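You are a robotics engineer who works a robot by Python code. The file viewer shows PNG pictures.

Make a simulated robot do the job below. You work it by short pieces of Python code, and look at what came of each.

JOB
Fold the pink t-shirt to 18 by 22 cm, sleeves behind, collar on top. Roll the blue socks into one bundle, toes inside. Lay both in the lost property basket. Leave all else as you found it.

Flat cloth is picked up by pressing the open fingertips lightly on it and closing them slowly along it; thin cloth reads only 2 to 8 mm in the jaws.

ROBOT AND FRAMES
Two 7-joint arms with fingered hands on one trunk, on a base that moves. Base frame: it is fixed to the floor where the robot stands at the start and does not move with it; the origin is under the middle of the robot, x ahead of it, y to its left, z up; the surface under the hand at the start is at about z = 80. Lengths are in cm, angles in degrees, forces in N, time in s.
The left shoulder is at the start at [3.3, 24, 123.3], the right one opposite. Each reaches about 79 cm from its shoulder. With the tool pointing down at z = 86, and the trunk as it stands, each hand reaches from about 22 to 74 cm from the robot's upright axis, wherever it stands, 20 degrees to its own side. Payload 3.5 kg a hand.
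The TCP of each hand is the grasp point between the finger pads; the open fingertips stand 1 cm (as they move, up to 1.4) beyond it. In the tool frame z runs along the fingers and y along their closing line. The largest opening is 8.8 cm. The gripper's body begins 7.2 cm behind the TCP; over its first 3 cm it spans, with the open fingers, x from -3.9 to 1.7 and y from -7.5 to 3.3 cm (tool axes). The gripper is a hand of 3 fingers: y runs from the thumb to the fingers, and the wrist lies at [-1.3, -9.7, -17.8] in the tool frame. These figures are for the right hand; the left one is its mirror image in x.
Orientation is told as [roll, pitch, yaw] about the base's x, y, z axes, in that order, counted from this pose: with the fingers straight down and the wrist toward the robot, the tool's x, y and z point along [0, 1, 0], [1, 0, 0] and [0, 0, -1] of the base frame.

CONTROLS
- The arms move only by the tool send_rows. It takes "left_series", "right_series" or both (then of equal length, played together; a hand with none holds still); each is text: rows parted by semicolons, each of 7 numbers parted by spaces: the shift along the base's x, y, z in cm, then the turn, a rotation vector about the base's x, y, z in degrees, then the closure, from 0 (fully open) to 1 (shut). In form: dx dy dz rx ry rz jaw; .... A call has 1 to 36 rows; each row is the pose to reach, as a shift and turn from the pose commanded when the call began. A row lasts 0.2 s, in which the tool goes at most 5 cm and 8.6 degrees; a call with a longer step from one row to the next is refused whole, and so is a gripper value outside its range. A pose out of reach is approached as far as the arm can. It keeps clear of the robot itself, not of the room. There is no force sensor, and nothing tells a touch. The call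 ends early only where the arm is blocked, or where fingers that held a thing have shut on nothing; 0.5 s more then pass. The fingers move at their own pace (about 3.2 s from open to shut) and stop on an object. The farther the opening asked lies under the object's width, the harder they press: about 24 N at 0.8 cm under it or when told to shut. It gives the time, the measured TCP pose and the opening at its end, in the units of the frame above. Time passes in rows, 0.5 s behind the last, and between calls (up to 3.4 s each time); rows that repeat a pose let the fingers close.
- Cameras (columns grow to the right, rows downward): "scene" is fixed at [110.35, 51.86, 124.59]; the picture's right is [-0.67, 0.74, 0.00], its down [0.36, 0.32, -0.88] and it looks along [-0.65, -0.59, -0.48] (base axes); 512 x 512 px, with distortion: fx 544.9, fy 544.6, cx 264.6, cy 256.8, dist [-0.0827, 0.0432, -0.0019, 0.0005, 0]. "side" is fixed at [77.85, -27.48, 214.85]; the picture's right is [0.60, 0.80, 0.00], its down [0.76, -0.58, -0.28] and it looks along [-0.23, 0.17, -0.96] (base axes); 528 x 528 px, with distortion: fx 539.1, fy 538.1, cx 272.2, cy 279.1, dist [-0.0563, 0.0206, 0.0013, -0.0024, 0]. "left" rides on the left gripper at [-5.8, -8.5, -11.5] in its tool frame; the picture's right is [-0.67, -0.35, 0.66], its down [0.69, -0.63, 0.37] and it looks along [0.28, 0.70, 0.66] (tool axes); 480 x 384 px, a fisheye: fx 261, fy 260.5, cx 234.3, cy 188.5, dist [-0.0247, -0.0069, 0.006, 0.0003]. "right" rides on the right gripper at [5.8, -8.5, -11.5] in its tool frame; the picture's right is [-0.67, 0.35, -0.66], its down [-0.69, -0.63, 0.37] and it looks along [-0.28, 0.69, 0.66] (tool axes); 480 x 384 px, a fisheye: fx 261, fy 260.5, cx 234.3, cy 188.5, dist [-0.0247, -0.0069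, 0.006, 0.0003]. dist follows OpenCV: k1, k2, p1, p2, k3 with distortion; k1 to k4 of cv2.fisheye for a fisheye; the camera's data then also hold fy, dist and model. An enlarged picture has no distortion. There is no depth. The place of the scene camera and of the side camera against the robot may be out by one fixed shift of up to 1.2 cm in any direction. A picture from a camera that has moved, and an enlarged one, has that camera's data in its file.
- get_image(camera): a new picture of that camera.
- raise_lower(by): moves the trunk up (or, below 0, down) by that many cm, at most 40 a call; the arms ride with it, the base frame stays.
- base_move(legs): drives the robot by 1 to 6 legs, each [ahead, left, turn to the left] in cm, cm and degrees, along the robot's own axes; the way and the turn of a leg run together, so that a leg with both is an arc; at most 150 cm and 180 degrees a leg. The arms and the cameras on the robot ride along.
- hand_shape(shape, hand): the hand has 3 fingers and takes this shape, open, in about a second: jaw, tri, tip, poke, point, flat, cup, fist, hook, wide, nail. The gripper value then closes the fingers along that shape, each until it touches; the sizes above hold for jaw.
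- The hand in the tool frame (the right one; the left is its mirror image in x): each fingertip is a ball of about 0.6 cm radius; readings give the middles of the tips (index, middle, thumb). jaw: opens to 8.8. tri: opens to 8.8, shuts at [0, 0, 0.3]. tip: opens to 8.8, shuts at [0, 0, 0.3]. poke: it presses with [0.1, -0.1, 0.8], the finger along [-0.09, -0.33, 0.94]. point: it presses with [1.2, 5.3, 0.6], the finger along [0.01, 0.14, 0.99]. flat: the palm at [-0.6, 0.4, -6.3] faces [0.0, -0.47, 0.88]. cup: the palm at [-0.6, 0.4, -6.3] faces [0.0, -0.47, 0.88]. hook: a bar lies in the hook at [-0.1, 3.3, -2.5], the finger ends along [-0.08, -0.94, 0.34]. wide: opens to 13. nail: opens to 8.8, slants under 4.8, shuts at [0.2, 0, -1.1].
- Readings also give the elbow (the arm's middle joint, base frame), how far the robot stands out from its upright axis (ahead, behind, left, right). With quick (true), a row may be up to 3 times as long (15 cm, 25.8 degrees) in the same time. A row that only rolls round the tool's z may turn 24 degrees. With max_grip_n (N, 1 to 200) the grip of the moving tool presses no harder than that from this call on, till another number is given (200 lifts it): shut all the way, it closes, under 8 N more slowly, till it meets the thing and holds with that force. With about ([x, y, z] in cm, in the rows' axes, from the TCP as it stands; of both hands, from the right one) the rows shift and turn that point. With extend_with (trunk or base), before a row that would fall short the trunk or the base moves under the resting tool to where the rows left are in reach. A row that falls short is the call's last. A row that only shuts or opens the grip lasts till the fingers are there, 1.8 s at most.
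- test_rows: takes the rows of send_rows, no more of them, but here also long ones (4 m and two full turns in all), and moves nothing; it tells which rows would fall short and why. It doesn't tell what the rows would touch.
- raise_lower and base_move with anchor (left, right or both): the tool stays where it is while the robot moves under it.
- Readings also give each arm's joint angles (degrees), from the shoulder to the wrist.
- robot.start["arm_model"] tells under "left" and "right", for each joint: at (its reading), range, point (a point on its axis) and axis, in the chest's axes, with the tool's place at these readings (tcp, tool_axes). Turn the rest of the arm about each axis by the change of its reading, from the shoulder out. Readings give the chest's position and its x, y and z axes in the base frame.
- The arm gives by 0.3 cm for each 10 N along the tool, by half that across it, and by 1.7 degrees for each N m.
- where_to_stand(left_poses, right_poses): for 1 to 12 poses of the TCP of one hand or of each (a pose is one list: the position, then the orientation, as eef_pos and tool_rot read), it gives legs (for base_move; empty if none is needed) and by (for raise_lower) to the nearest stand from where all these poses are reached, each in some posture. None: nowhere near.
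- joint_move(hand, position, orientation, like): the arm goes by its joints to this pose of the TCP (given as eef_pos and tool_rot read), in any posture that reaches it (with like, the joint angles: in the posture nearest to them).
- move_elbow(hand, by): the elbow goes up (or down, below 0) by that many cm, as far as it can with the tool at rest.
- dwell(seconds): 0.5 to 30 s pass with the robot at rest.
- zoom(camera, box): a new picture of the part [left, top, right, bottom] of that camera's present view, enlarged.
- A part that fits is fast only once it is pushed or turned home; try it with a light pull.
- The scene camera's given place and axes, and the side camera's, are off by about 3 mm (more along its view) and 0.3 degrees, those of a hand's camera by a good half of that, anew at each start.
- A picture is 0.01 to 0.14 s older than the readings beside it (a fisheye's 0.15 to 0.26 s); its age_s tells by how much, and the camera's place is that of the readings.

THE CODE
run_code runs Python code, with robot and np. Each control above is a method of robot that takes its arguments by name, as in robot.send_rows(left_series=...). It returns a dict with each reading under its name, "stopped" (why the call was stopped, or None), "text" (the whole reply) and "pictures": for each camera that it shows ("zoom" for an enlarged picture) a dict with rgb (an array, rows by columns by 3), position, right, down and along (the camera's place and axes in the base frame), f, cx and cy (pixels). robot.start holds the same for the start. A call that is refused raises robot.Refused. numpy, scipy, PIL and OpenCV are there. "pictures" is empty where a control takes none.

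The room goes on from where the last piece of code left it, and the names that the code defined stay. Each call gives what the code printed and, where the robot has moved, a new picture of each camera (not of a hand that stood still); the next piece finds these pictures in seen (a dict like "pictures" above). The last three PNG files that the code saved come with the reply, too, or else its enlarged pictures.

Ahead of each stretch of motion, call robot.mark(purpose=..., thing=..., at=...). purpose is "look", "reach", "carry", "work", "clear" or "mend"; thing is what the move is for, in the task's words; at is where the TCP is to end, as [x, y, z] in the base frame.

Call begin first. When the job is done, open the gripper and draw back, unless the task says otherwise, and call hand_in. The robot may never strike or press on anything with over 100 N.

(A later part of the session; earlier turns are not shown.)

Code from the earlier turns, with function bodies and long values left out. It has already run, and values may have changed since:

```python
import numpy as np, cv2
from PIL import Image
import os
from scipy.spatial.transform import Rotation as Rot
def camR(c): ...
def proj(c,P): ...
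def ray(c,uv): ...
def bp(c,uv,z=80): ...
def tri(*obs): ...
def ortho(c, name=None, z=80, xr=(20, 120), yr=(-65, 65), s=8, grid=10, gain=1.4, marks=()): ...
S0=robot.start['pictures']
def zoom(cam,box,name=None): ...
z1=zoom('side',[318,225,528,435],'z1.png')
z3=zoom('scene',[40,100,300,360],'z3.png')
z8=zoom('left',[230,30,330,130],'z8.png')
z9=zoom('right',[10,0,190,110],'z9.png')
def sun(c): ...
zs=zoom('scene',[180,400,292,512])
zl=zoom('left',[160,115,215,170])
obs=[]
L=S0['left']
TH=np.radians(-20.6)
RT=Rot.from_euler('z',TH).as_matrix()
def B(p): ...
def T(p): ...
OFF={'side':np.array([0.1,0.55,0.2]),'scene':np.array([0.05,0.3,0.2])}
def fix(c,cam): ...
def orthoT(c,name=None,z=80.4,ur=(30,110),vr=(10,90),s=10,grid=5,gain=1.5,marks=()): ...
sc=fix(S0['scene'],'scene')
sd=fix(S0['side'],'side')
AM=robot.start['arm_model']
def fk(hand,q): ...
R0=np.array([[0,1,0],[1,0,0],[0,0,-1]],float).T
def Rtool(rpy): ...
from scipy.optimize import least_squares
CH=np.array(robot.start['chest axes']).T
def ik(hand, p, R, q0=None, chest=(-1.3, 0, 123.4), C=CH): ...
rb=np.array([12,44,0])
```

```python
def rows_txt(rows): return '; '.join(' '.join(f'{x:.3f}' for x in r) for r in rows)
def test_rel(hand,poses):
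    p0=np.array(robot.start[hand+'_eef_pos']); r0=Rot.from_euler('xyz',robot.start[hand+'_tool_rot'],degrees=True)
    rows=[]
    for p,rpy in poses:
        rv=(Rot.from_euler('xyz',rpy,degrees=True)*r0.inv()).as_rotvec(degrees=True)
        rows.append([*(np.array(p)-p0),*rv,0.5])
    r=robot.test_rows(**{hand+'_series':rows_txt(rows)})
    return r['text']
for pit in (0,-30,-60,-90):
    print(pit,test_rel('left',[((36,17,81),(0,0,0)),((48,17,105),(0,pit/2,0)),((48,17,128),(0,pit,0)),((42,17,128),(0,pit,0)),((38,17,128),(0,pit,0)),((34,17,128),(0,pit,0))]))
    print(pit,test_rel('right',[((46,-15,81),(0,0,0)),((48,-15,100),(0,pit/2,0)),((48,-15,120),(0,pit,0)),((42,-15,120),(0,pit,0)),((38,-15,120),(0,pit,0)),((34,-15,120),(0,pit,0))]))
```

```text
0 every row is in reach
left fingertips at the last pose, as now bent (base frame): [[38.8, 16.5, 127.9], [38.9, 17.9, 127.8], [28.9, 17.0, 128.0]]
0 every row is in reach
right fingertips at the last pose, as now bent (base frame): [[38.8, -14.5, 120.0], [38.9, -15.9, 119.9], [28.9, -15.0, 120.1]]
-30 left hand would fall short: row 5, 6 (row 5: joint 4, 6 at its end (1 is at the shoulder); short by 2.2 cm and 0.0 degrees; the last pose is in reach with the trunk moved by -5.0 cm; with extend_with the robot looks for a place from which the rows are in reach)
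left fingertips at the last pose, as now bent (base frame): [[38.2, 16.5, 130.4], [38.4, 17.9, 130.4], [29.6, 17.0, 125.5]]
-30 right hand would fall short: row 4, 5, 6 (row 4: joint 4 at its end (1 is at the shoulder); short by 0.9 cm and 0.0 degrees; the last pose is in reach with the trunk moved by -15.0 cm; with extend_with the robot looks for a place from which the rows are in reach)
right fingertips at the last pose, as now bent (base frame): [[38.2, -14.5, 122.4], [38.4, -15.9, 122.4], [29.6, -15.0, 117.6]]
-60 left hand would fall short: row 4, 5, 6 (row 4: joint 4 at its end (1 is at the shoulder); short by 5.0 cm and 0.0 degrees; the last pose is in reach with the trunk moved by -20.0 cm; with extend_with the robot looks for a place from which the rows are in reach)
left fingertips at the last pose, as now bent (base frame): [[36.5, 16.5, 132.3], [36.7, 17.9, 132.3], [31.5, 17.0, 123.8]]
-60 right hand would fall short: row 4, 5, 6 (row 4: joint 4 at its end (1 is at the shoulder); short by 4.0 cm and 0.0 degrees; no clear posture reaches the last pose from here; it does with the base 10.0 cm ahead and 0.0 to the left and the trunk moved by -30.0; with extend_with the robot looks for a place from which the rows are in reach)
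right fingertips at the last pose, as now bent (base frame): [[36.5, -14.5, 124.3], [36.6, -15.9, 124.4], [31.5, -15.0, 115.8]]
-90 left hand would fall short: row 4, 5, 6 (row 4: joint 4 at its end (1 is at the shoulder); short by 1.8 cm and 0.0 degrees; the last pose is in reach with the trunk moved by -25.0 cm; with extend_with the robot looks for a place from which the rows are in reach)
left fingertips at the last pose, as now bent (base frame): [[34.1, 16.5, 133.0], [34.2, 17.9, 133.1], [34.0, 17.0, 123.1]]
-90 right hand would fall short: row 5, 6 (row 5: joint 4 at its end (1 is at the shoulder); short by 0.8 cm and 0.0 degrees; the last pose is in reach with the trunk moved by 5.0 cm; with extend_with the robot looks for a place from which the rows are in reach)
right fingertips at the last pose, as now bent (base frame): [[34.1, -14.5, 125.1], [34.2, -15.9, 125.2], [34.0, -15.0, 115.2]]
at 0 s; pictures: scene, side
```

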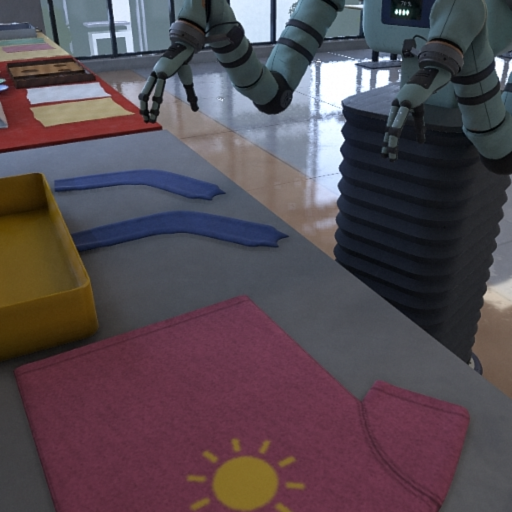

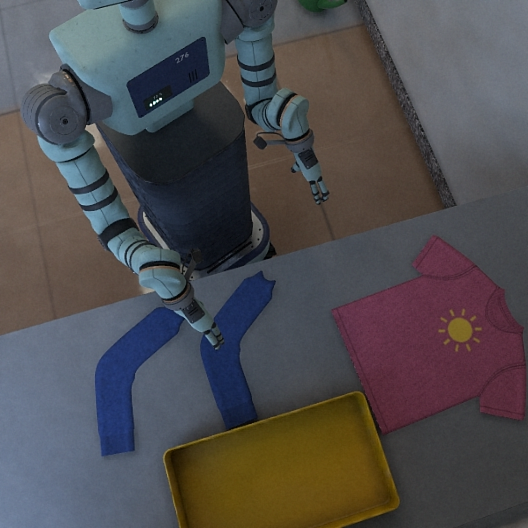

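```python
def short(t): return t.split('\n')[0][:330]
for pit in (0,15):
    print(pit,short(test_rel('left',[((36,17,81),(0,0,0)),((44,17,105),(0,pit/2,0)),((40,17,128),(0,pit,0)),((32,17,128),(0,pit,0)),((29,17,128),(0,pit,0)),((26,17,128),(0,pit,0)),((45,17,112),(0,0,0)),((60,17,98),(0,-10,0)),((68,17,91),(0,-20,0))])))
    print(pit,short(test_rel('right',[((46,-14,81),(0,0,0)),((44,-14,100),(0,pit/2,0)),((40,-14,120),(0,pit,0)),((32,-14,120),(0,pit,0)),((29,-14,120),(0,pit,0)),((26,-14,120),(0,pit,0)),((45,-14,104),(0,0,0)),((60,-14,90),(0,-10,0)),((68,-14,83),(0,-20,0))])))
for yaw in (-30,-45,-60,-90):
    print(yaw,short(test_rel('left',[((50,24,90),(0,0,yaw)),((58,24,81),(0,0,yaw)),((62,24,81),(0,0,yaw)),((60,5,100),(0,0,yaw)),((60,-14,83),(0,0,yaw))])))
    print(-yaw,short(test_rel('right',[((45,0,90),(0,0,-yaw)),((45,24,81),(0,0,-yaw)),((45,5,100),(0,0,-yaw)),((45,-14,83),(0,0,-yaw))])))
```

```text
0 every row is in reach
0 right hand would fall short: row 4, 5, 6, 7 (row 4: joint 4 at its end (1 is at the shoulder); short by 0.6 cm and 0.0 degrees; another posture of the arm reaches the last pose; with extend_with the robot looks for a place from which the rows are in reach)
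15 every row is in reach
15 every row is in reach
-30 left hand would fall short: row 5 (row 5: the arm is stretched; short by 4.3 cm and 0.0 degrees; the last pose is in reach with the trunk moved by -15.0 cm; with extend_with the robot looks for a place from which the rows are in reach)
30 right hand would fall short: row 2, 3 (row 2: the arm would meet the robot's body; short by 9.0 cm and 0.0 degrees; another posture of the arm reaches the last pose; with extend_with the robot looks for a place from which the rows are in reach)
-45 left hand would fall short: row 5 (row 5: the arm is stretched; short by 5.3 cm and 0.0 degrees; the last pose is in reach with the trunk moved by -15.0 cm; with extend_with the robot looks for a place from which the rows are in reach)
45 right hand would fall short: row 2, 3 (row 2: the arm would meet the robot's body; short by 8.1 cm and 0.0 degrees; another posture of the arm reaches the last pose; with extend_with the robot looks for a place from which the rows are in reach)
-60 left hand would fall short: row 3, 5 (row 3: the arm is stretched; short by 1.1 cm and 0.0 degrees; the last pose is in reach with the trunk moved by -15.0 cm; with extend_with the robot looks for a place from which the rows are in reach)
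60 right hand would fall short: row 2, 3 (row 2: the arm would meet the robot's body; short by 7.2 cm and 0.0 degrees; another posture of the arm reaches the last pose; with extend_with the robot looks for a place from which the rows are in reach)
-90 left hand would fall short: row 2, 3, 4, 5 (row 2: the arm is stretched; short by 2.3 cm and 0.0 degrees; the last pose is in reach with the trunk moved by -25.0 cm; with extend_with the robot looks for a place from which the rows are in reach)
90 right hand would fall short: row 2, 3 (row 2: the arm would meet the robot's body; short by 5.1 cm and 0.0 degrees; another posture of the arm reaches the last pose; with extend_with the robot looks for a place from which the rows are in reach)
at 0 s; pictures: scene, side
```

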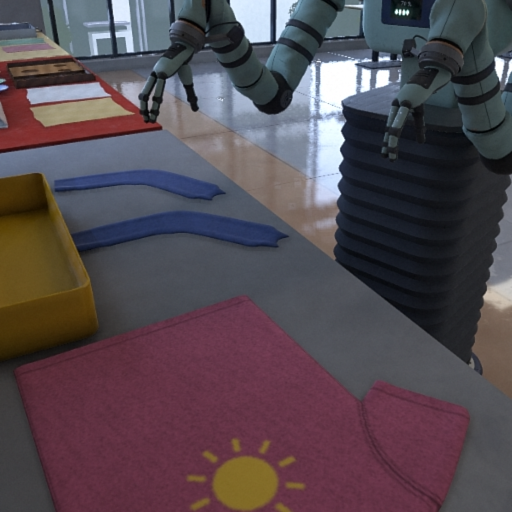

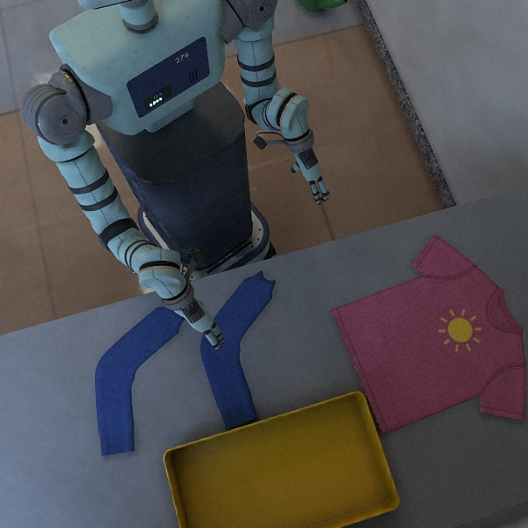

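```python
ST={}
def upd(r,reset=False):
    global last
    last=r
    for h in ('left','right'):
        if h+'_eef_pos' in r and (reset or h not in ST):
            j=ST[h][2] if h in ST else 0.0
            ST[h]=[np.array(r[h+'_eef_pos'],float),Rot.from_euler('xyz',r[h+'_tool_rot'],degrees=True),j]
RTr=Rot.from_matrix(RT)
def rep(r):
    print('t',r.get('t'),'stopped',r.get('stopped'))
    for h in ('left','right'):
        if h+'_eef_pos' in r:
            e=(RTr.inv()*Rot.from_euler('xyz',r[h+'_tool_rot'],degrees=True)).as_euler('xyz',degrees=True)
            print(' ',h,T(r[h+'_eef_pos']).round(2),e.round(1),'open',r[h+'_opening'],'elbow',T(r[h+'_elbow']).round(0),'q',np.round(r[h+'_joint angles']),'tips',r[h+'_fingertips'])
    x,y,hd=r['robot x, y, heading']; print('  base',T([x,y,0])[:2].round(1),round(hd+20.6,1),'chest',T(r['chest position']).round(1),r['trunk travel left (down, up)'])
robot.mark(purpose='reach',thing='pink t-shirt',at=B([48,60,92]).round(1).tolist())
r=robot.base_move(legs=[[20.1,40.4,-20.3]])
upd(r,True); rep(r); print(r['text'])
```

```text
t 3.3 stopped None
  left [50.38 58.8  99.43] [0.2 0.3 0.1] open 8.76 elbow [24. 65. 94.] q [  15.   -3.  -14.  137.   49. -149.   71.] tips [[-0.48, 4.9, 0.25], [0.89, 4.97, 0.29], [0.02, -5.03, 0.09]]
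  right [ 63.75  20.57 100.61] [0.  0.2 0.1] open 8.76 elbow [33. 17. 99.] q [  32.   10.    6.  112.   53. -129.   52.] tips [[0.49, 4.92, 0.22], [-0.93, 4.97, 0.32], [0.12, -4.97, 0.07]]
  base [12.7 44.2] -0.1 chest [ 11.5  44.2 123.4] [-31.0, 14.5]
t: 3.3
left_eef_pos: [67.85, 37.31, 99.43]
left_tool_rot: [0.2, 0.3, -20.5]
left_opening: 8.76
left_shape: jaw
left_fingertips: [[-0.48, 4.9, 0.25], [0.89, 4.97, 0.29], [0.02, -5.03, 0.09]]
left_joint angles: [15.2, -3.2, -13.5, 137.4, 48.8, -149.0, 70.8]
left_elbow: [45.6, 52.6, 94.4]
right_eef_pos: [66.91, -3.17, 100.61]
right_tool_rot: [0.0, 0.2, -20.5]
right_opening: 8.76
right_shape: jaw
right_fingertips: [[0.49, 4.92, 0.22], [-0.93, 4.97, 0.32], [0.12, -4.97, 0.07]]
right_joint angles: [32.1, 9.6, 5.9, 111.5, 53.1, -129.1, 52.1]
right_elbow: [37.0, 3.9, 98.7]
trunk travel left (down, up): [-31.0, 14.5]
robot x, y, heading: [27.45, 36.92, -20.7]
stands out: [58.0, 25.0, 30.0, 33.0]
chest position: [26.36, 37.31, 123.42]
chest axes: [[0.9348, -0.35, -0.0598], [0.3506, 0.9365, -0.0005], [0.0562, -0.0205, 0.9982]]
at 3 s; pictures: scene, right, left, side
```

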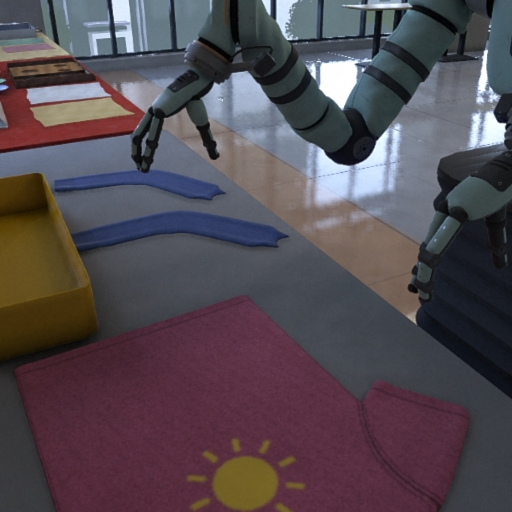

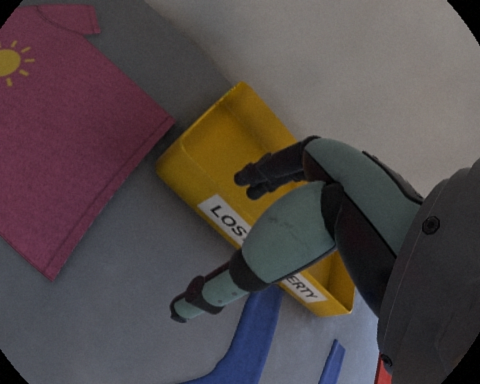

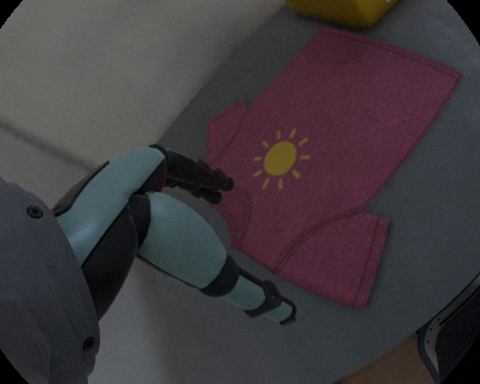

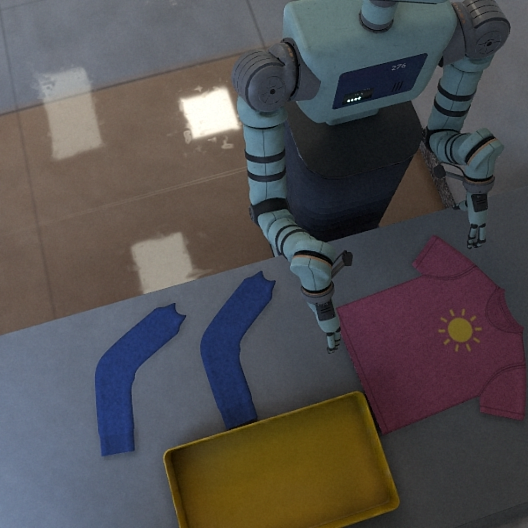

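```python
a=zoom('left',[290,190,420,320],'a.png'); b=zoom('right',[10,200,110,300],'b.png')
o1=orthoT(seen['left'],'o1.png',z=80.5,ur=(35,100),vr=(15,80),s=8,gain=1.8)
o2=orthoT(seen['right'],'o2.png',z=80.5,ur=(35,100),vr=(15,80),s=8,gain=1.8)
Image.fromarray(np.hstack([np.array(Image.open('o1.png')),np.array(Image.open('o2.png'))])).save('o12.png')
os.remove('o1.png');os.remove('o2.png')
```

```text
at 3 s; pictures: a.png, b.png, o12.png
```

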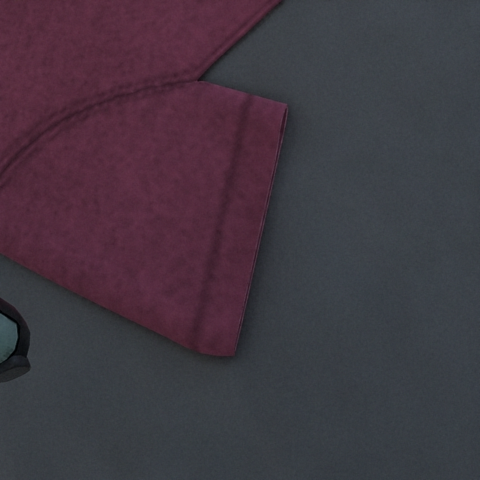

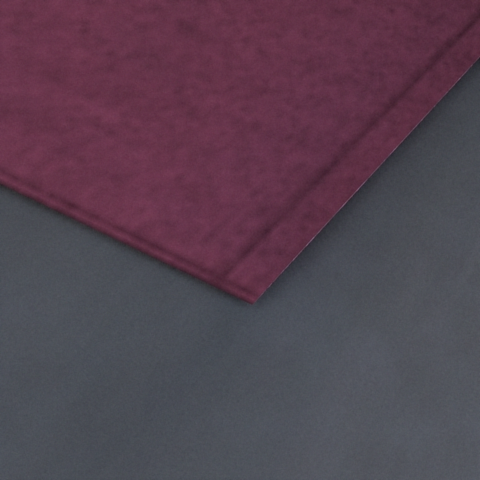

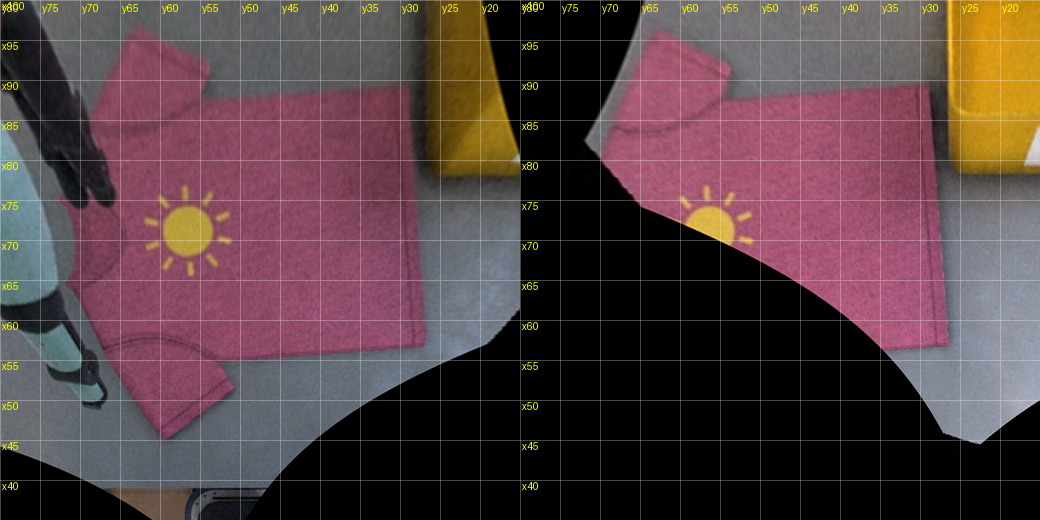

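```python
c=zoom('left',[345,270,385,310],'a.png'); d=zoom('left',[420,45,475,100],'b.png'); e=zoom('left',[365,205,405,245],'c.png')
print('hemcorner R',T(bp(b,(254,302),80.4)))
print('sleeve top',T(bp(a,(231,357),80.4)),T(bp(a,(200,352),80.4)),'lower',T(bp(a,(287,103),80.4)),'armpit',T(bp(a,(201,79),80.4)))
sl=zoom('left',[250,125,312,190]); 
p,_=sun(sl); 
sr=zoom('right',[0,35,50,90]); q,_=sun(sr)
print(T(tri((sl,p),(fix(z1,'side'),sun(z1)[0]))[0]),T(bp(sl,p,80.5)),T(bp(fix(z1,'side'),sun(z1)[0],80.5)),T(bp(fix(zs,'scene'),sun(zs)[0],80.5)))
```

```text
hemcorner R [56.91724311 26.40391141 80.4       ]
sleeve top [45.1308506 59.3808208 80.4      ] [45.80430367 60.2906655  80.4       ] lower [51.4807986  50.75507786 80.4       ] armpit [54.60097843 52.49680679 80.4       ]
[70.9855646  56.21852999 80.1352293 ] [70.83591815 56.50371461 80.5       ] [70.94214199 55.71203181 80.5       ] [70.74574993 55.78311534 80.5       ]
at 3 s; pictures: a.png, b.png, c.png
```

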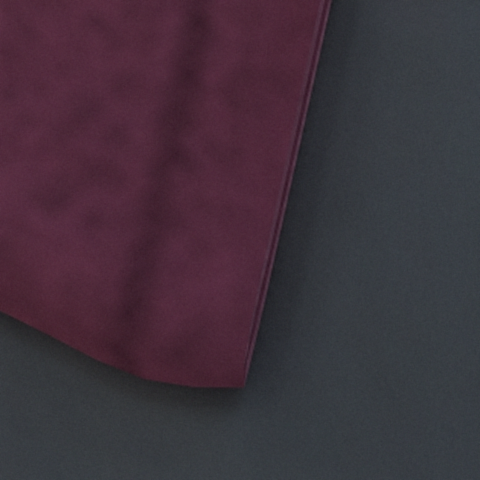

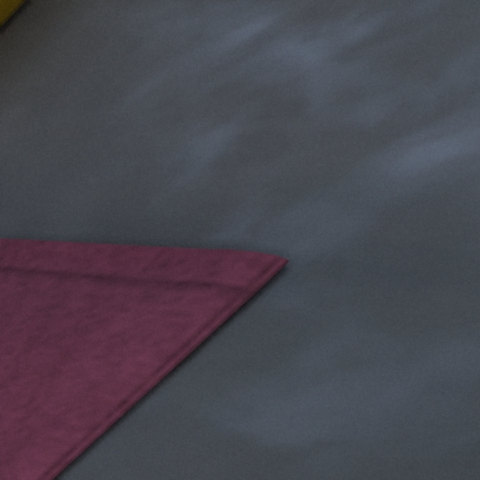

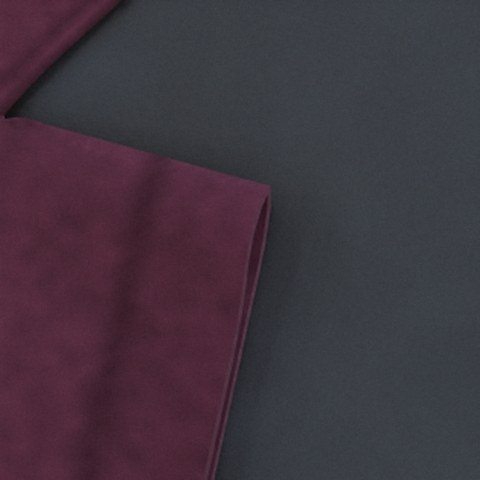

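```python
OFF['side']=OFF['side']+B([0.2,0.65,0]); OFF['scene']=OFF['scene']+B([0.2,0.65,0])
from scipy.spatial.transform import Slerp
from scipy.interpolate import PchipInterpolator
def E(e): return e if isinstance(e,Rot) else Rot.from_euler('xyz',e,degrees=True)
def cur(h): return T(ST[h][0]),RTr.inv()*ST[h][1],ST[h][2]
def path(h,wps):
    """wps: (n_rows,pos,euler,jaw) in table axes; None keeps; smooth through the waypoints"""
    p,R,j=cur(h); ts=[0];P=[p];Rs=[R];J=[j]
    for n,p_,e_,j_ in wps:
        ts.append(ts[-1]+n); P.append(P[-1] if p_ is None else np.array(p_,float)); Rs.append(Rs[-1] if e_ is None else E(e_)); J.append(J[-1] if j_ is None else j_)
    t=np.arange(1,ts[-1]+1)
    pp=PchipInterpolator(ts,np.array(P))(t); rr=Slerp(ts,Rot.concatenate(Rs))(t); jj=np.interp(t,ts,J)
    return [(pp[i],rr[i],jj[i]) for i in range(len(t))]
def torows(h,pa):
    p0,R0_,_=ST[h]
    return [[*(B(p)-p0),*((RTr*R)*R0_.inv()).as_rotvec(degrees=True),j] for p,R,j in pa]
def run(L=None,R=None,test=False,quiet=False,**kw):
    pas={h:pa for h,pa in (('left',L),('right',R)) if pa is not None}
    args={h+'_series':rows_txt(torows(h,pa)) for h,pa in pas.items()}
    if test:
        for h,pa in pas.items():
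            rw=np.array([[0]*7]+torows(h,pa)); rr=Rot.from_rotvec(rw[:,3:6],degrees=True)
            print(h,'rows',len(pa),'max step',np.linalg.norm(np.diff(rw[:,:3],axis=0),axis=1).max().round(2),np.degrees((rr[1:]*rr[:-1].inv()).magnitude().max()).round(1))
        t=robot.test_rows(**args)['text']; print('\n'.join(l for l in t.split('\n') if 'fingertips at' not in l)); return
    r=robot.send_rows(**args,**kw)
    global last; last=r
    for h,pa in pas.items():
        p,Rr,j=pa[-1]; ST[h]=[B(p),RTr*Rr,j]
    if r.get('stopped'):
        print(r['text'][:900]); upd(r,True)
    if not quiet: rep(r)
    return r
def go(L=None,R=None,**kw):
    return run(None if L is None else path('left',L),None if R is None else path('right',R),**kw)
Lw=[(8,(49.0,60.05,83.3),(0,0,15),0.58),(2,None,None,None)]
Rw=[(8,(58.8,28.95,83.3),(0,0,4.6),0.59),(2,None,None,None)]
go(Lw,Rw,test=True)
robot.mark(purpose='reach',thing='pink t-shirt',at=B([49,60,81.3]).round(1).tolist())
r=go(Lw,Rw)
```

```text
left rows 10 max step 3.49 1.9
right rows 10 max step 4.27 0.6
every row is in reach
t 6.4 stopped None
  left [48.87 59.97 83.48] [ 0.1 -0.2 14.9] open 3.67 elbow [18. 77. 94.] q [   3.   20.  -34.  122.   20. -106.   86.] tips [[-0.46, 2.5, 0.27], [0.89, 2.35, 0.28], [0.02, -2.48, 0.29]]
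  right [58.68 28.84 83.53] [-0.1  0.   4.5] open 3.69 elbow [24. 15. 95.] q [ 14.  13. -19. 105.  28. -89.  48.] tips [[0.43, 2.41, 0.35], [-0.89, 2.43, 0.29], [0.07, -2.49, 0.21]]
  base [12.7 44.2] -0.1 chest [ 11.4  44.1 123.4] [-31.0, 14.5]
at 6 s; pictures: scene, right, left, side
```

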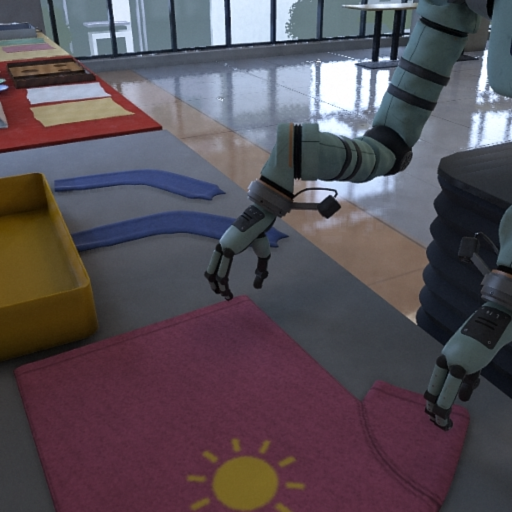

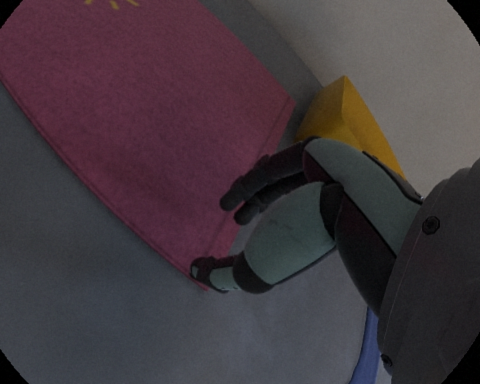

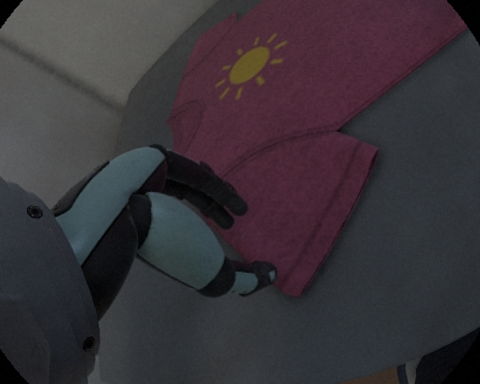

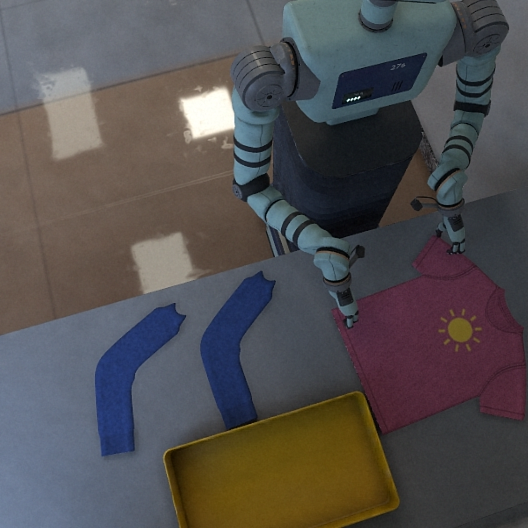

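```python
c2=zoom('left',[325,110,395,180],'a.png'); c3=zoom('left',[245,245,315,315],'b.png'); c4=zoom('right',[170,240,240,310],'c.png')
```

```text
at 6 s; pictures: a.png, b.png, c.png
```

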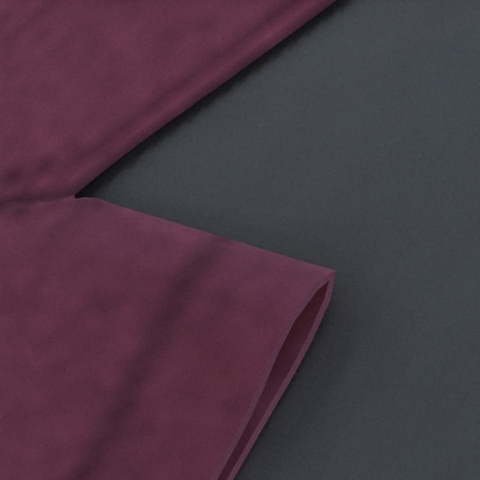

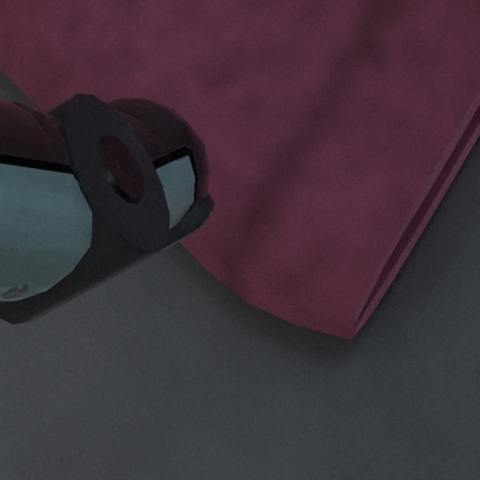

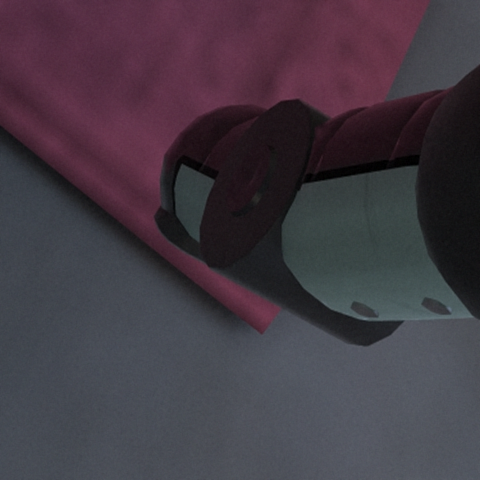

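```python
for nm,o in [('sleeve low',((e,(271,186)),(c2,(335,270)))),('armpit',((e,(5,118)),(c2,(75,195)))),('sleeve top',((c,(245,387)),(c3,(353,338)))),('hem',((b,(254,302)),(c4,(264,333)))),('hem L',((d,(289,262)),(c4,(264,333))))]:
    P,er=tri(*o); print(nm,T(P).round(2),er)
```

```text
sleeve low [51.6  50.68 79.81] [0.05, 0.05]
armpit [54.94 52.61 79.65] [0.06, 0.06]
sleeve top [45.17 59.43 79.51] [0.04, 0.04]
hem [56.81 26.32 80.39] [0.13, 0.13]
hem L [57.86 24.96 77.98] [0.01, 0.01]
at 6 s; pictures: none, as the robot has not moved
```

```python
robot.mark(purpose='reach',thing='pink t-shirt',at=B([49,60,80.9]).round(1).tolist())
r=go([(3,(49.15,60.0,80.6),None,None),(1,None,None,None)],[(3,(58.95,28.95,80.6),None,None),(1,None,None,None)])
zoom('left',[185,170,325,310],'a.png'); zoom('right',[150,170,290,310],'b.png');
```

```text
t 7.7 stopped None
  left [48.98 59.94 81.05] [ 0.  -0.3 14.9] open 3.69 elbow [18. 77. 95.] q [   3.   21.  -36.  117.   17. -100.   87.] tips [[-0.46, 2.5, 0.27], [0.89, 2.35, 0.28], [-0.02, -2.48, 0.12]]
  right [58.78 28.93 81.06] [-0.1 -0.4  4.5] open 3.56 elbow [23. 15. 95.] q [ 13.  13. -21. 101.  25. -82.  47.] tips [[0.52, 2.28, 0.43], [-0.89, 2.43, 0.29], [0.07, -2.49, 0.21]]
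  base [12.7 44.2] -0.1 chest [ 11.3  44.1 123.4] [-31.0, 14.5]
at 8 s; pictures: scene, right, left, side, a.png, b.png
```

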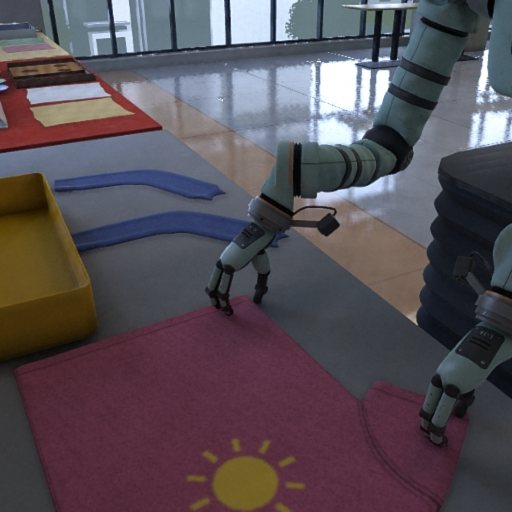

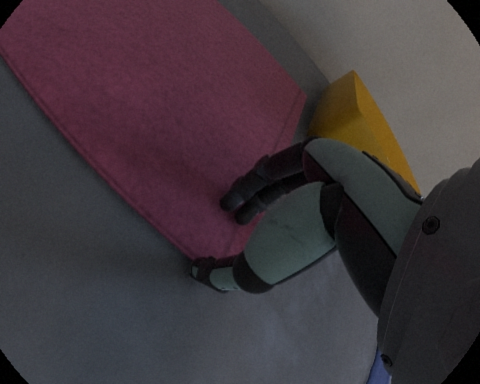

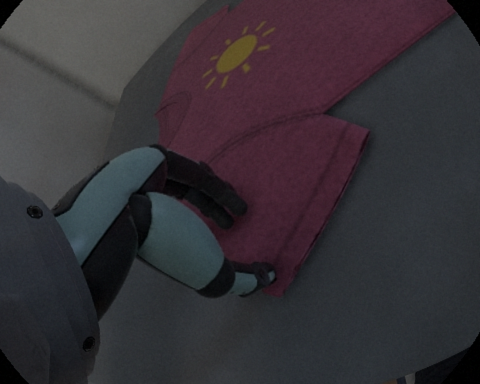

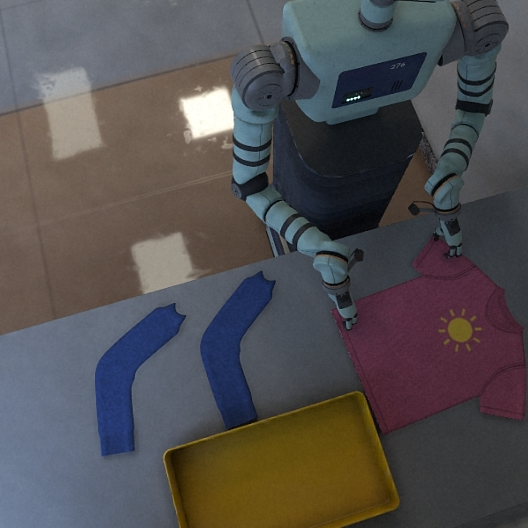

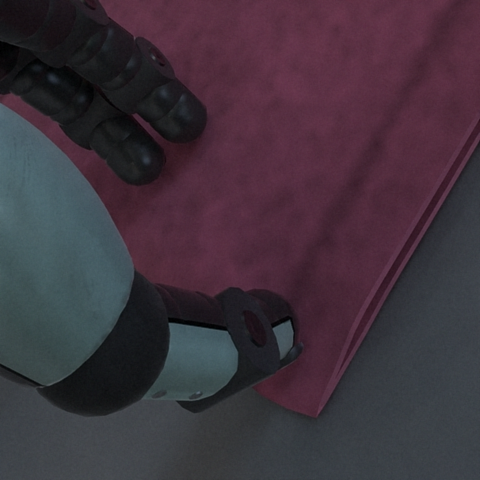

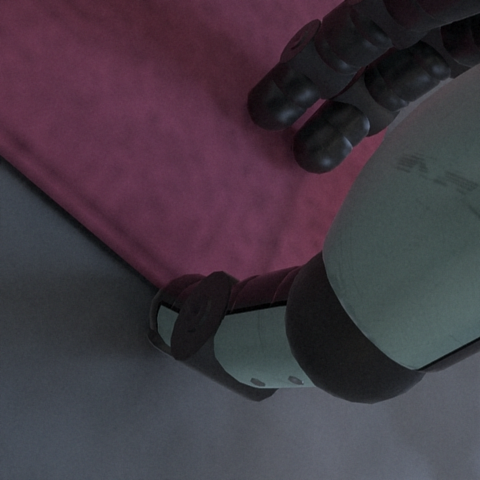

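```python
robot.mark(purpose='work',thing='pink t-shirt',at=B([49,60,85]).round(1).tolist())
r=go([(9,None,None,1.0),(2,None,None,None)],[(9,None,None,1.0),(2,None,None,None)])
zoom('left',[185,170,325,310],'a.png'); zoom('right',[150,170,290,310],'b.png');
```

```text
t 11.0 stopped None
  left [48.96 59.96 80.94] [ 0.  -0.3 14.9] open 0.91 elbow [18. 77. 95.] q [   3.   21.  -36.  117.   17. -100.   87.] tips [[-0.25, 0.99, 0.17], [0.97, 0.82, 0.2], [-0.03, -0.33, -0.02]]
  right [58.76 28.98 80.95] [-0.1 -0.1  4.5] open 0.39 elbow [23. 15. 95.] q [ 13.  13. -21. 101.  25. -83.  47.] tips [[0.48, -0.03, 0.01], [-0.95, 0.79, 0.16], [-0.1, 0.29, -0.2]]
  base [12.7 44.2] -0.1 chest [ 11.3  44.2 123.4] [-31.0, 14.5]
at 11 s; pictures: scene, right, left, side, a.png, b.png
```

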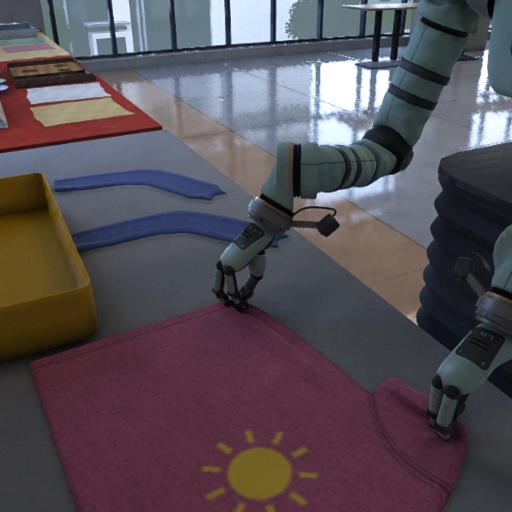

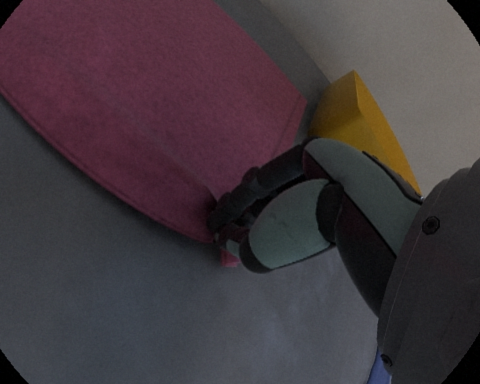

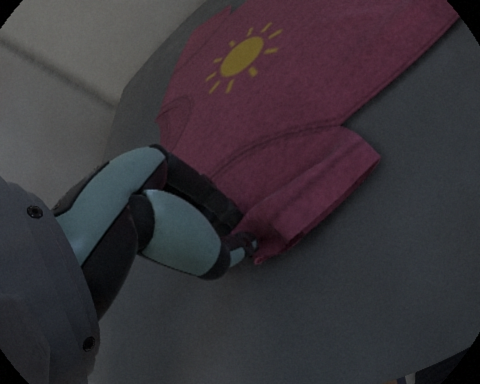

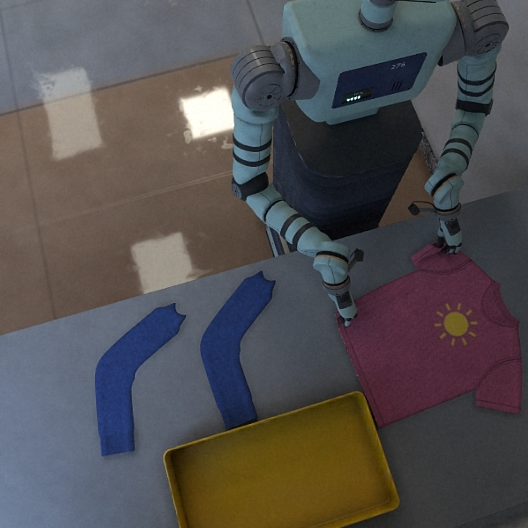

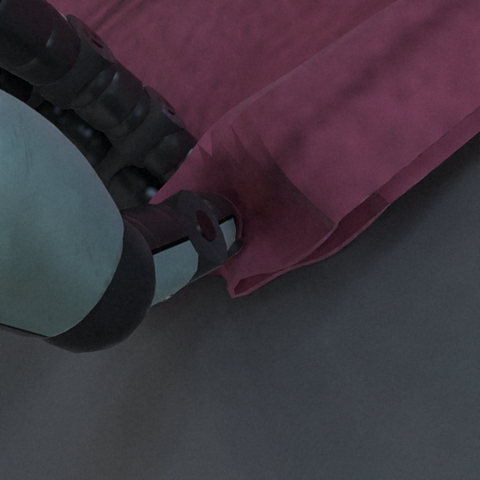

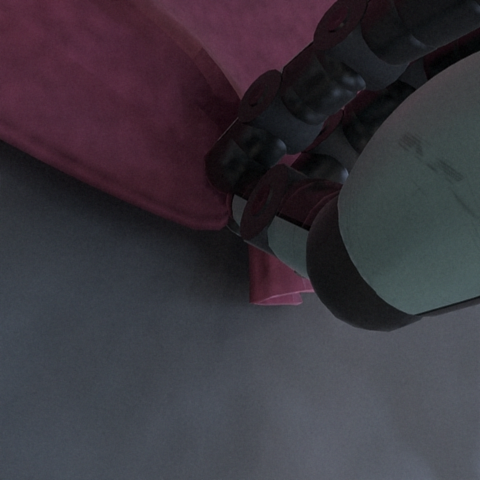

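```python
robot.mark(purpose='work',thing='pink t-shirt',at=B([51,60.5,96]).round(1).tolist())
r=go([(2,(49.3,60.0,83),None,None),(6,(52.5,60.3,96),(0,0,8),None)],[(2,(58.9,29.0,82),None,None),(6,(57,29.3,90),(0,0,2),None)])
zoom('left',[165,150,345,330],'a.png'); zoom('right',[130,150,310,330],'b.png');
```

```text
t 13.2 stopped None
  left [52.38 60.25 96.19] [ 0.1 -0.1  8.2] open 0.6 elbow [25. 73. 95.] q [  16.   12.  -20.  132.   48. -138.   84.] tips [[-1.02, 0.8, 0.22], [0.93, 0.6, 0.11], [-0.2, -0.22, 0.0]]
  right [56.9  29.22 90.16] [ 0.  -0.1  2.1] open 0.08 elbow [25. 15. 95.] q [  16.   13.  -19.  117.   36. -108.   59.] tips [[0.58, -0.15, 0.05], [-0.84, 0.86, 0.27], [-0.07, 0.52, -0.2]]
  base [12.7 44.2] -0.1 chest [ 11.5  44.1 123.4] [-31.0, 14.5]
at 13 s; pictures: scene, right, left, side, a.png, b.png
```

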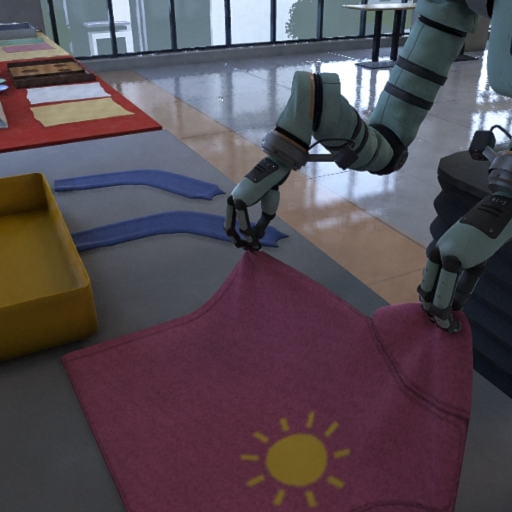

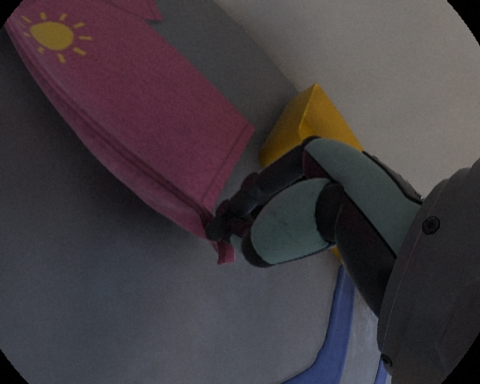

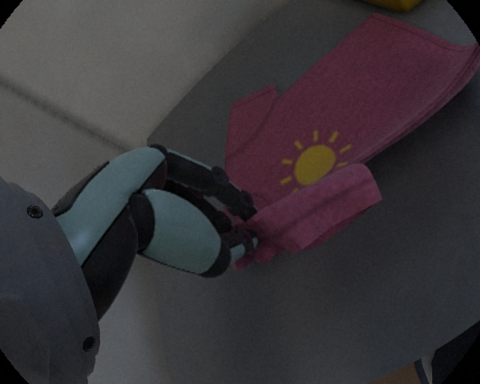

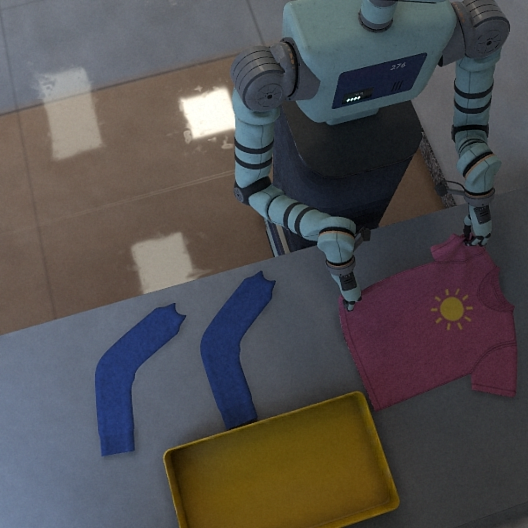

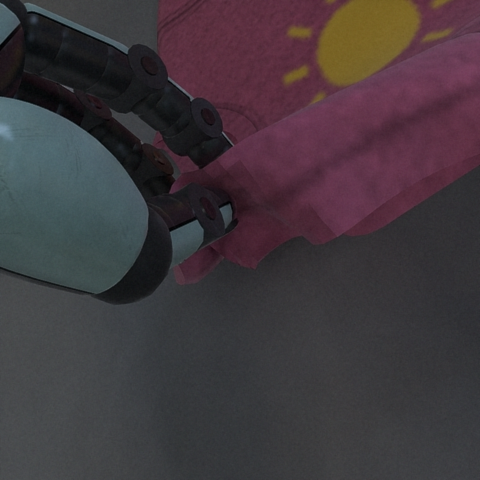

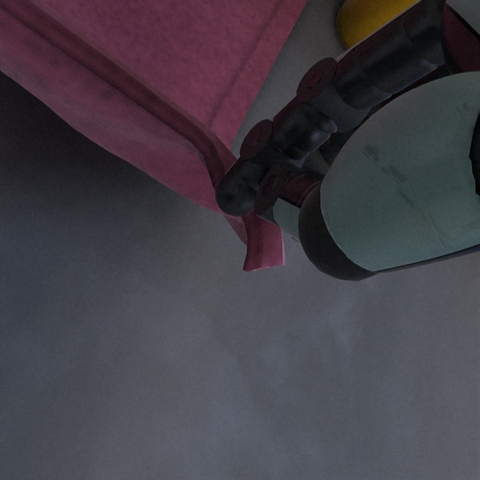

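```python
Lw=[(9,(50,60.5,114),(0,8,3),None),(9,(42.5,60.5,129),(0,16,0),None),(1,None,None,None)]
Rw=[(9,(51.5,29.3,108),(0,8,0),None),(9,(42.5,29.3,122.5),(0,16,0),None),(1,None,None,None)]
go(Lw,Rw,test=True)
robot.mark(purpose='work',thing='pink t-shirt',at=B([42.5,60.5,129]).round(1).tolist())
r=go(Lw,Rw)
```

```text
left rows 19 max step 2.47 1.0
right rows 19 max step 2.51 0.9
every row is in reach
t 19.0 stopped None
  left [ 42.36  60.45 129.18] [-0.1 15.9  0.2] open 0.6 elbow [ 29.  89. 144.] q [ 132.   81.  -79.  127.  154. -111.  112.] tips [[-1.02, 0.8, 0.22], [0.91, 0.6, 0.09], [-0.2, -0.22, 0.0]]
  right [ 42.44  29.25 122.75] [-0.1 16.  -0.2] open 0.08 elbow [ 38.   0. 135.] q [  96.   70.  -45.  135.  153. -130.  137.] tips [[0.51, -0.37, -0.06], [-0.84, 0.86, 0.27], [-0.07, 0.52, -0.2]]
  base [12.7 44.2] -0.1 chest [ 11.5  44.1 123.4] [-31.0, 14.5]
at 19 s; pictures: scene, right, left, side
```

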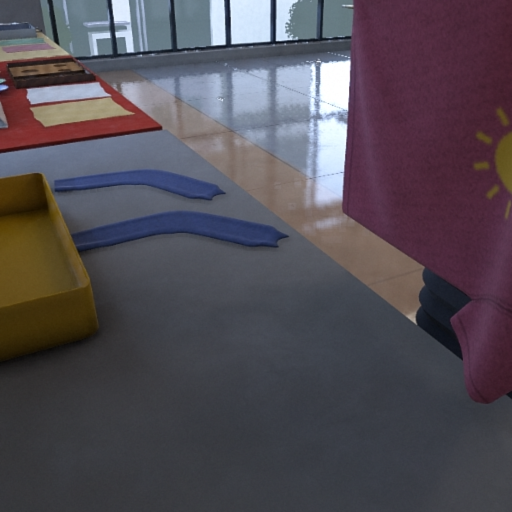

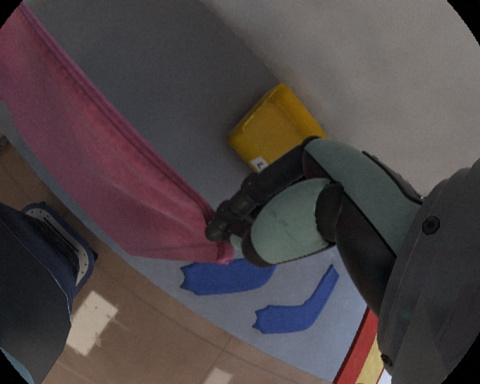

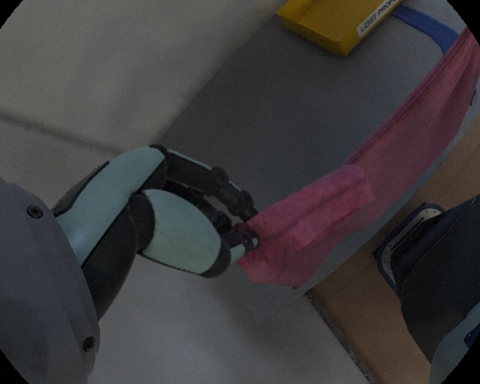

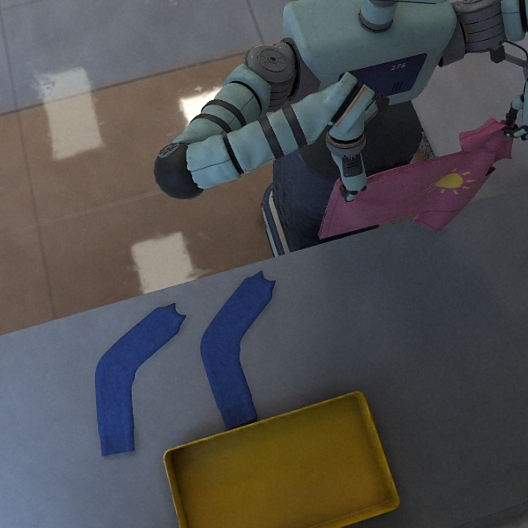

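```python
a=zoom('side',[310,70,528,288],'a.png'); b=zoom('scene',[300,200,512,412],'b.png'); c=zoom('left',[200,150,400,350],'c.png')
```

```text
at 20 s; pictures: a.png, b.png, c.png
```

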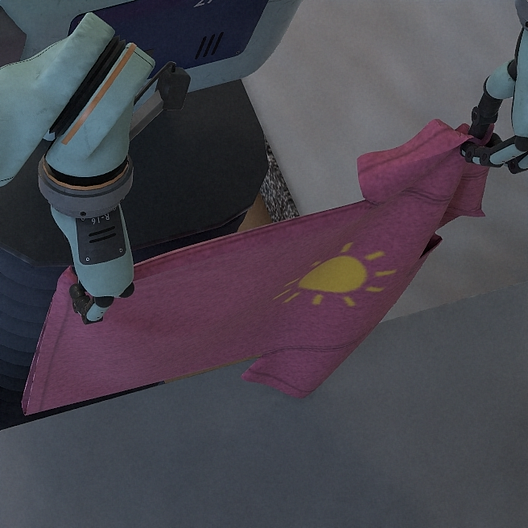

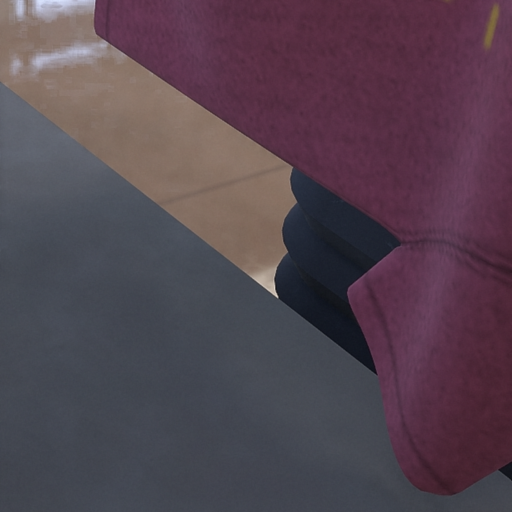

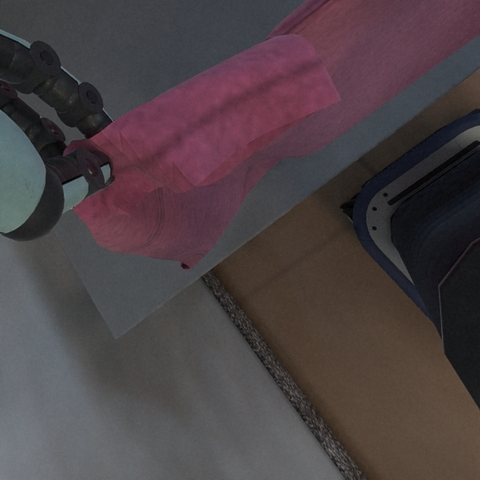

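```python
fa,fb=fix(a,'side'),fix(b,'scene')
for nm,o in [('sleeve tip',((fa,(303,398)),(fb,(435,492)))),('sleeve low',((fa,(243,377)),(fb,(348,291)))),('armpit',((fa,(258,357)),(fb,(401,243)))),('hem',((fa,(24,414)),(fb,(97,35))))]:
    P,er=tri(*o); print(nm,T(P).round(2),er)
print(T(bp(c,(117,338),80)))
print('neck',T(tri((fa,(484,214)),(c,(186,267)))[0]),tri((fa,(484,214)),(c,(186,267)))[1])
```

```text
sleeve tip [44.88 60.22 82.14] [0.62, 0.62]
sleeve low [42.85 52.14 87.7 ] [0.03, 0.03]
armpit [41.88 53.45 90.89] [0.35, 0.35]
hem [41.25 27.5  91.18] [0.09, 0.09]
[38.7067178 93.1442433 80.       ]
neck [ 40.09287599  69.05316091 109.42188887] [1.95, 1.95]
at 20 s; pictures: none, as the robot has not moved
```

```python
for u0,pit in ((38,20),(36,22),(34.5,25),(33,28)):
    print(u0)
    Lw=[(4,(u0,60.8,128.5),(0,pit,0),None),(3,(u0+0.5,60.8,123.5),(0,pit,0),None),(6,(48,60.8,118),(0,14,0),None),(12,(68,60.8,101),(0,0,0),None),(6,(77,60.8,93),(0,-12,0),None)]
    Rw=[(4,(u0,29.6,122),(0,pit,0),None),(3,(u0+0.5,29.6,117),(0,pit,0),None),(6,(48,29.6,111.5),(0,14,0),None),(12,(68,29.6,94.5),(0,0,0),None),(6,(77,29.6,86.5),(0,-12,0),None)]
    go(Lw,Rw,test=True)
```

```text
38
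left rows 31 max step 2.28 2.0
right rows 31 max step 2.28 2.0
right hand would fall short: row 7, 8, 9 (row 7: joint 4, 5 at its end (1 is at the shoulder); short by 1.0 cm and 0.0 degrees; another posture of the arm reaches the last pose; with extend_with the robot looks for a place from which the rows are in reach)
36
left rows 31 max step 2.56 2.0
right rows 31 max step 2.56 2.0
right hand would fall short: row 6, 7, 8, 9, 10 (row 6: joint 4, 5 at its end (1 is at the shoulder); short by 1.2 cm and 0.0 degrees; another posture of the arm reaches the last pose; with extend_with the robot looks for a place from which the rows are in reach)
34.5
left rows 31 max step 3.07 2.3
right rows 31 max step 3.07 2.3
left hand would fall short: row 3, 4 (row 3: joint 1, 5 at its end (1 is at the shoulder); short by 0.5 cm and 1.0 degrees; another posture of the arm reaches the last pose; with extend_with the robot looks for a place from which the rows are in reach)
right hand would fall short: row 6, 7, 8, 9, 10 (row 6: joint 4, 5 at its end (1 is at the shoulder); short by 2.1 cm and 0.0 degrees; another posture of the arm reaches the last pose; with extend_with the robot looks for a place from which the rows are in reach)
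33
left rows 31 max step 3.64 3.0
right rows 31 max step 3.64 3.0
left hand would fall short: row 3, 4, 5 (row 3: joint 1, 5 at its end (1 is at the shoulder); short by 2.0 cm and 3.0 degrees; another posture of the arm reaches the last pose; with extend_with the robot looks for a place from which the rows are in reach)
right hand would fall short: row 5, 6, 7, 8, 9, 10 (row 5: joint 4, 5 at its end (1 is at the shoulder); short by 0.9 cm and 0.0 degrees; another posture of the arm reaches the last pose; with extend_with the robot looks for a place from which the rows are in reach)
at 20 s; pictures: scene, side
```

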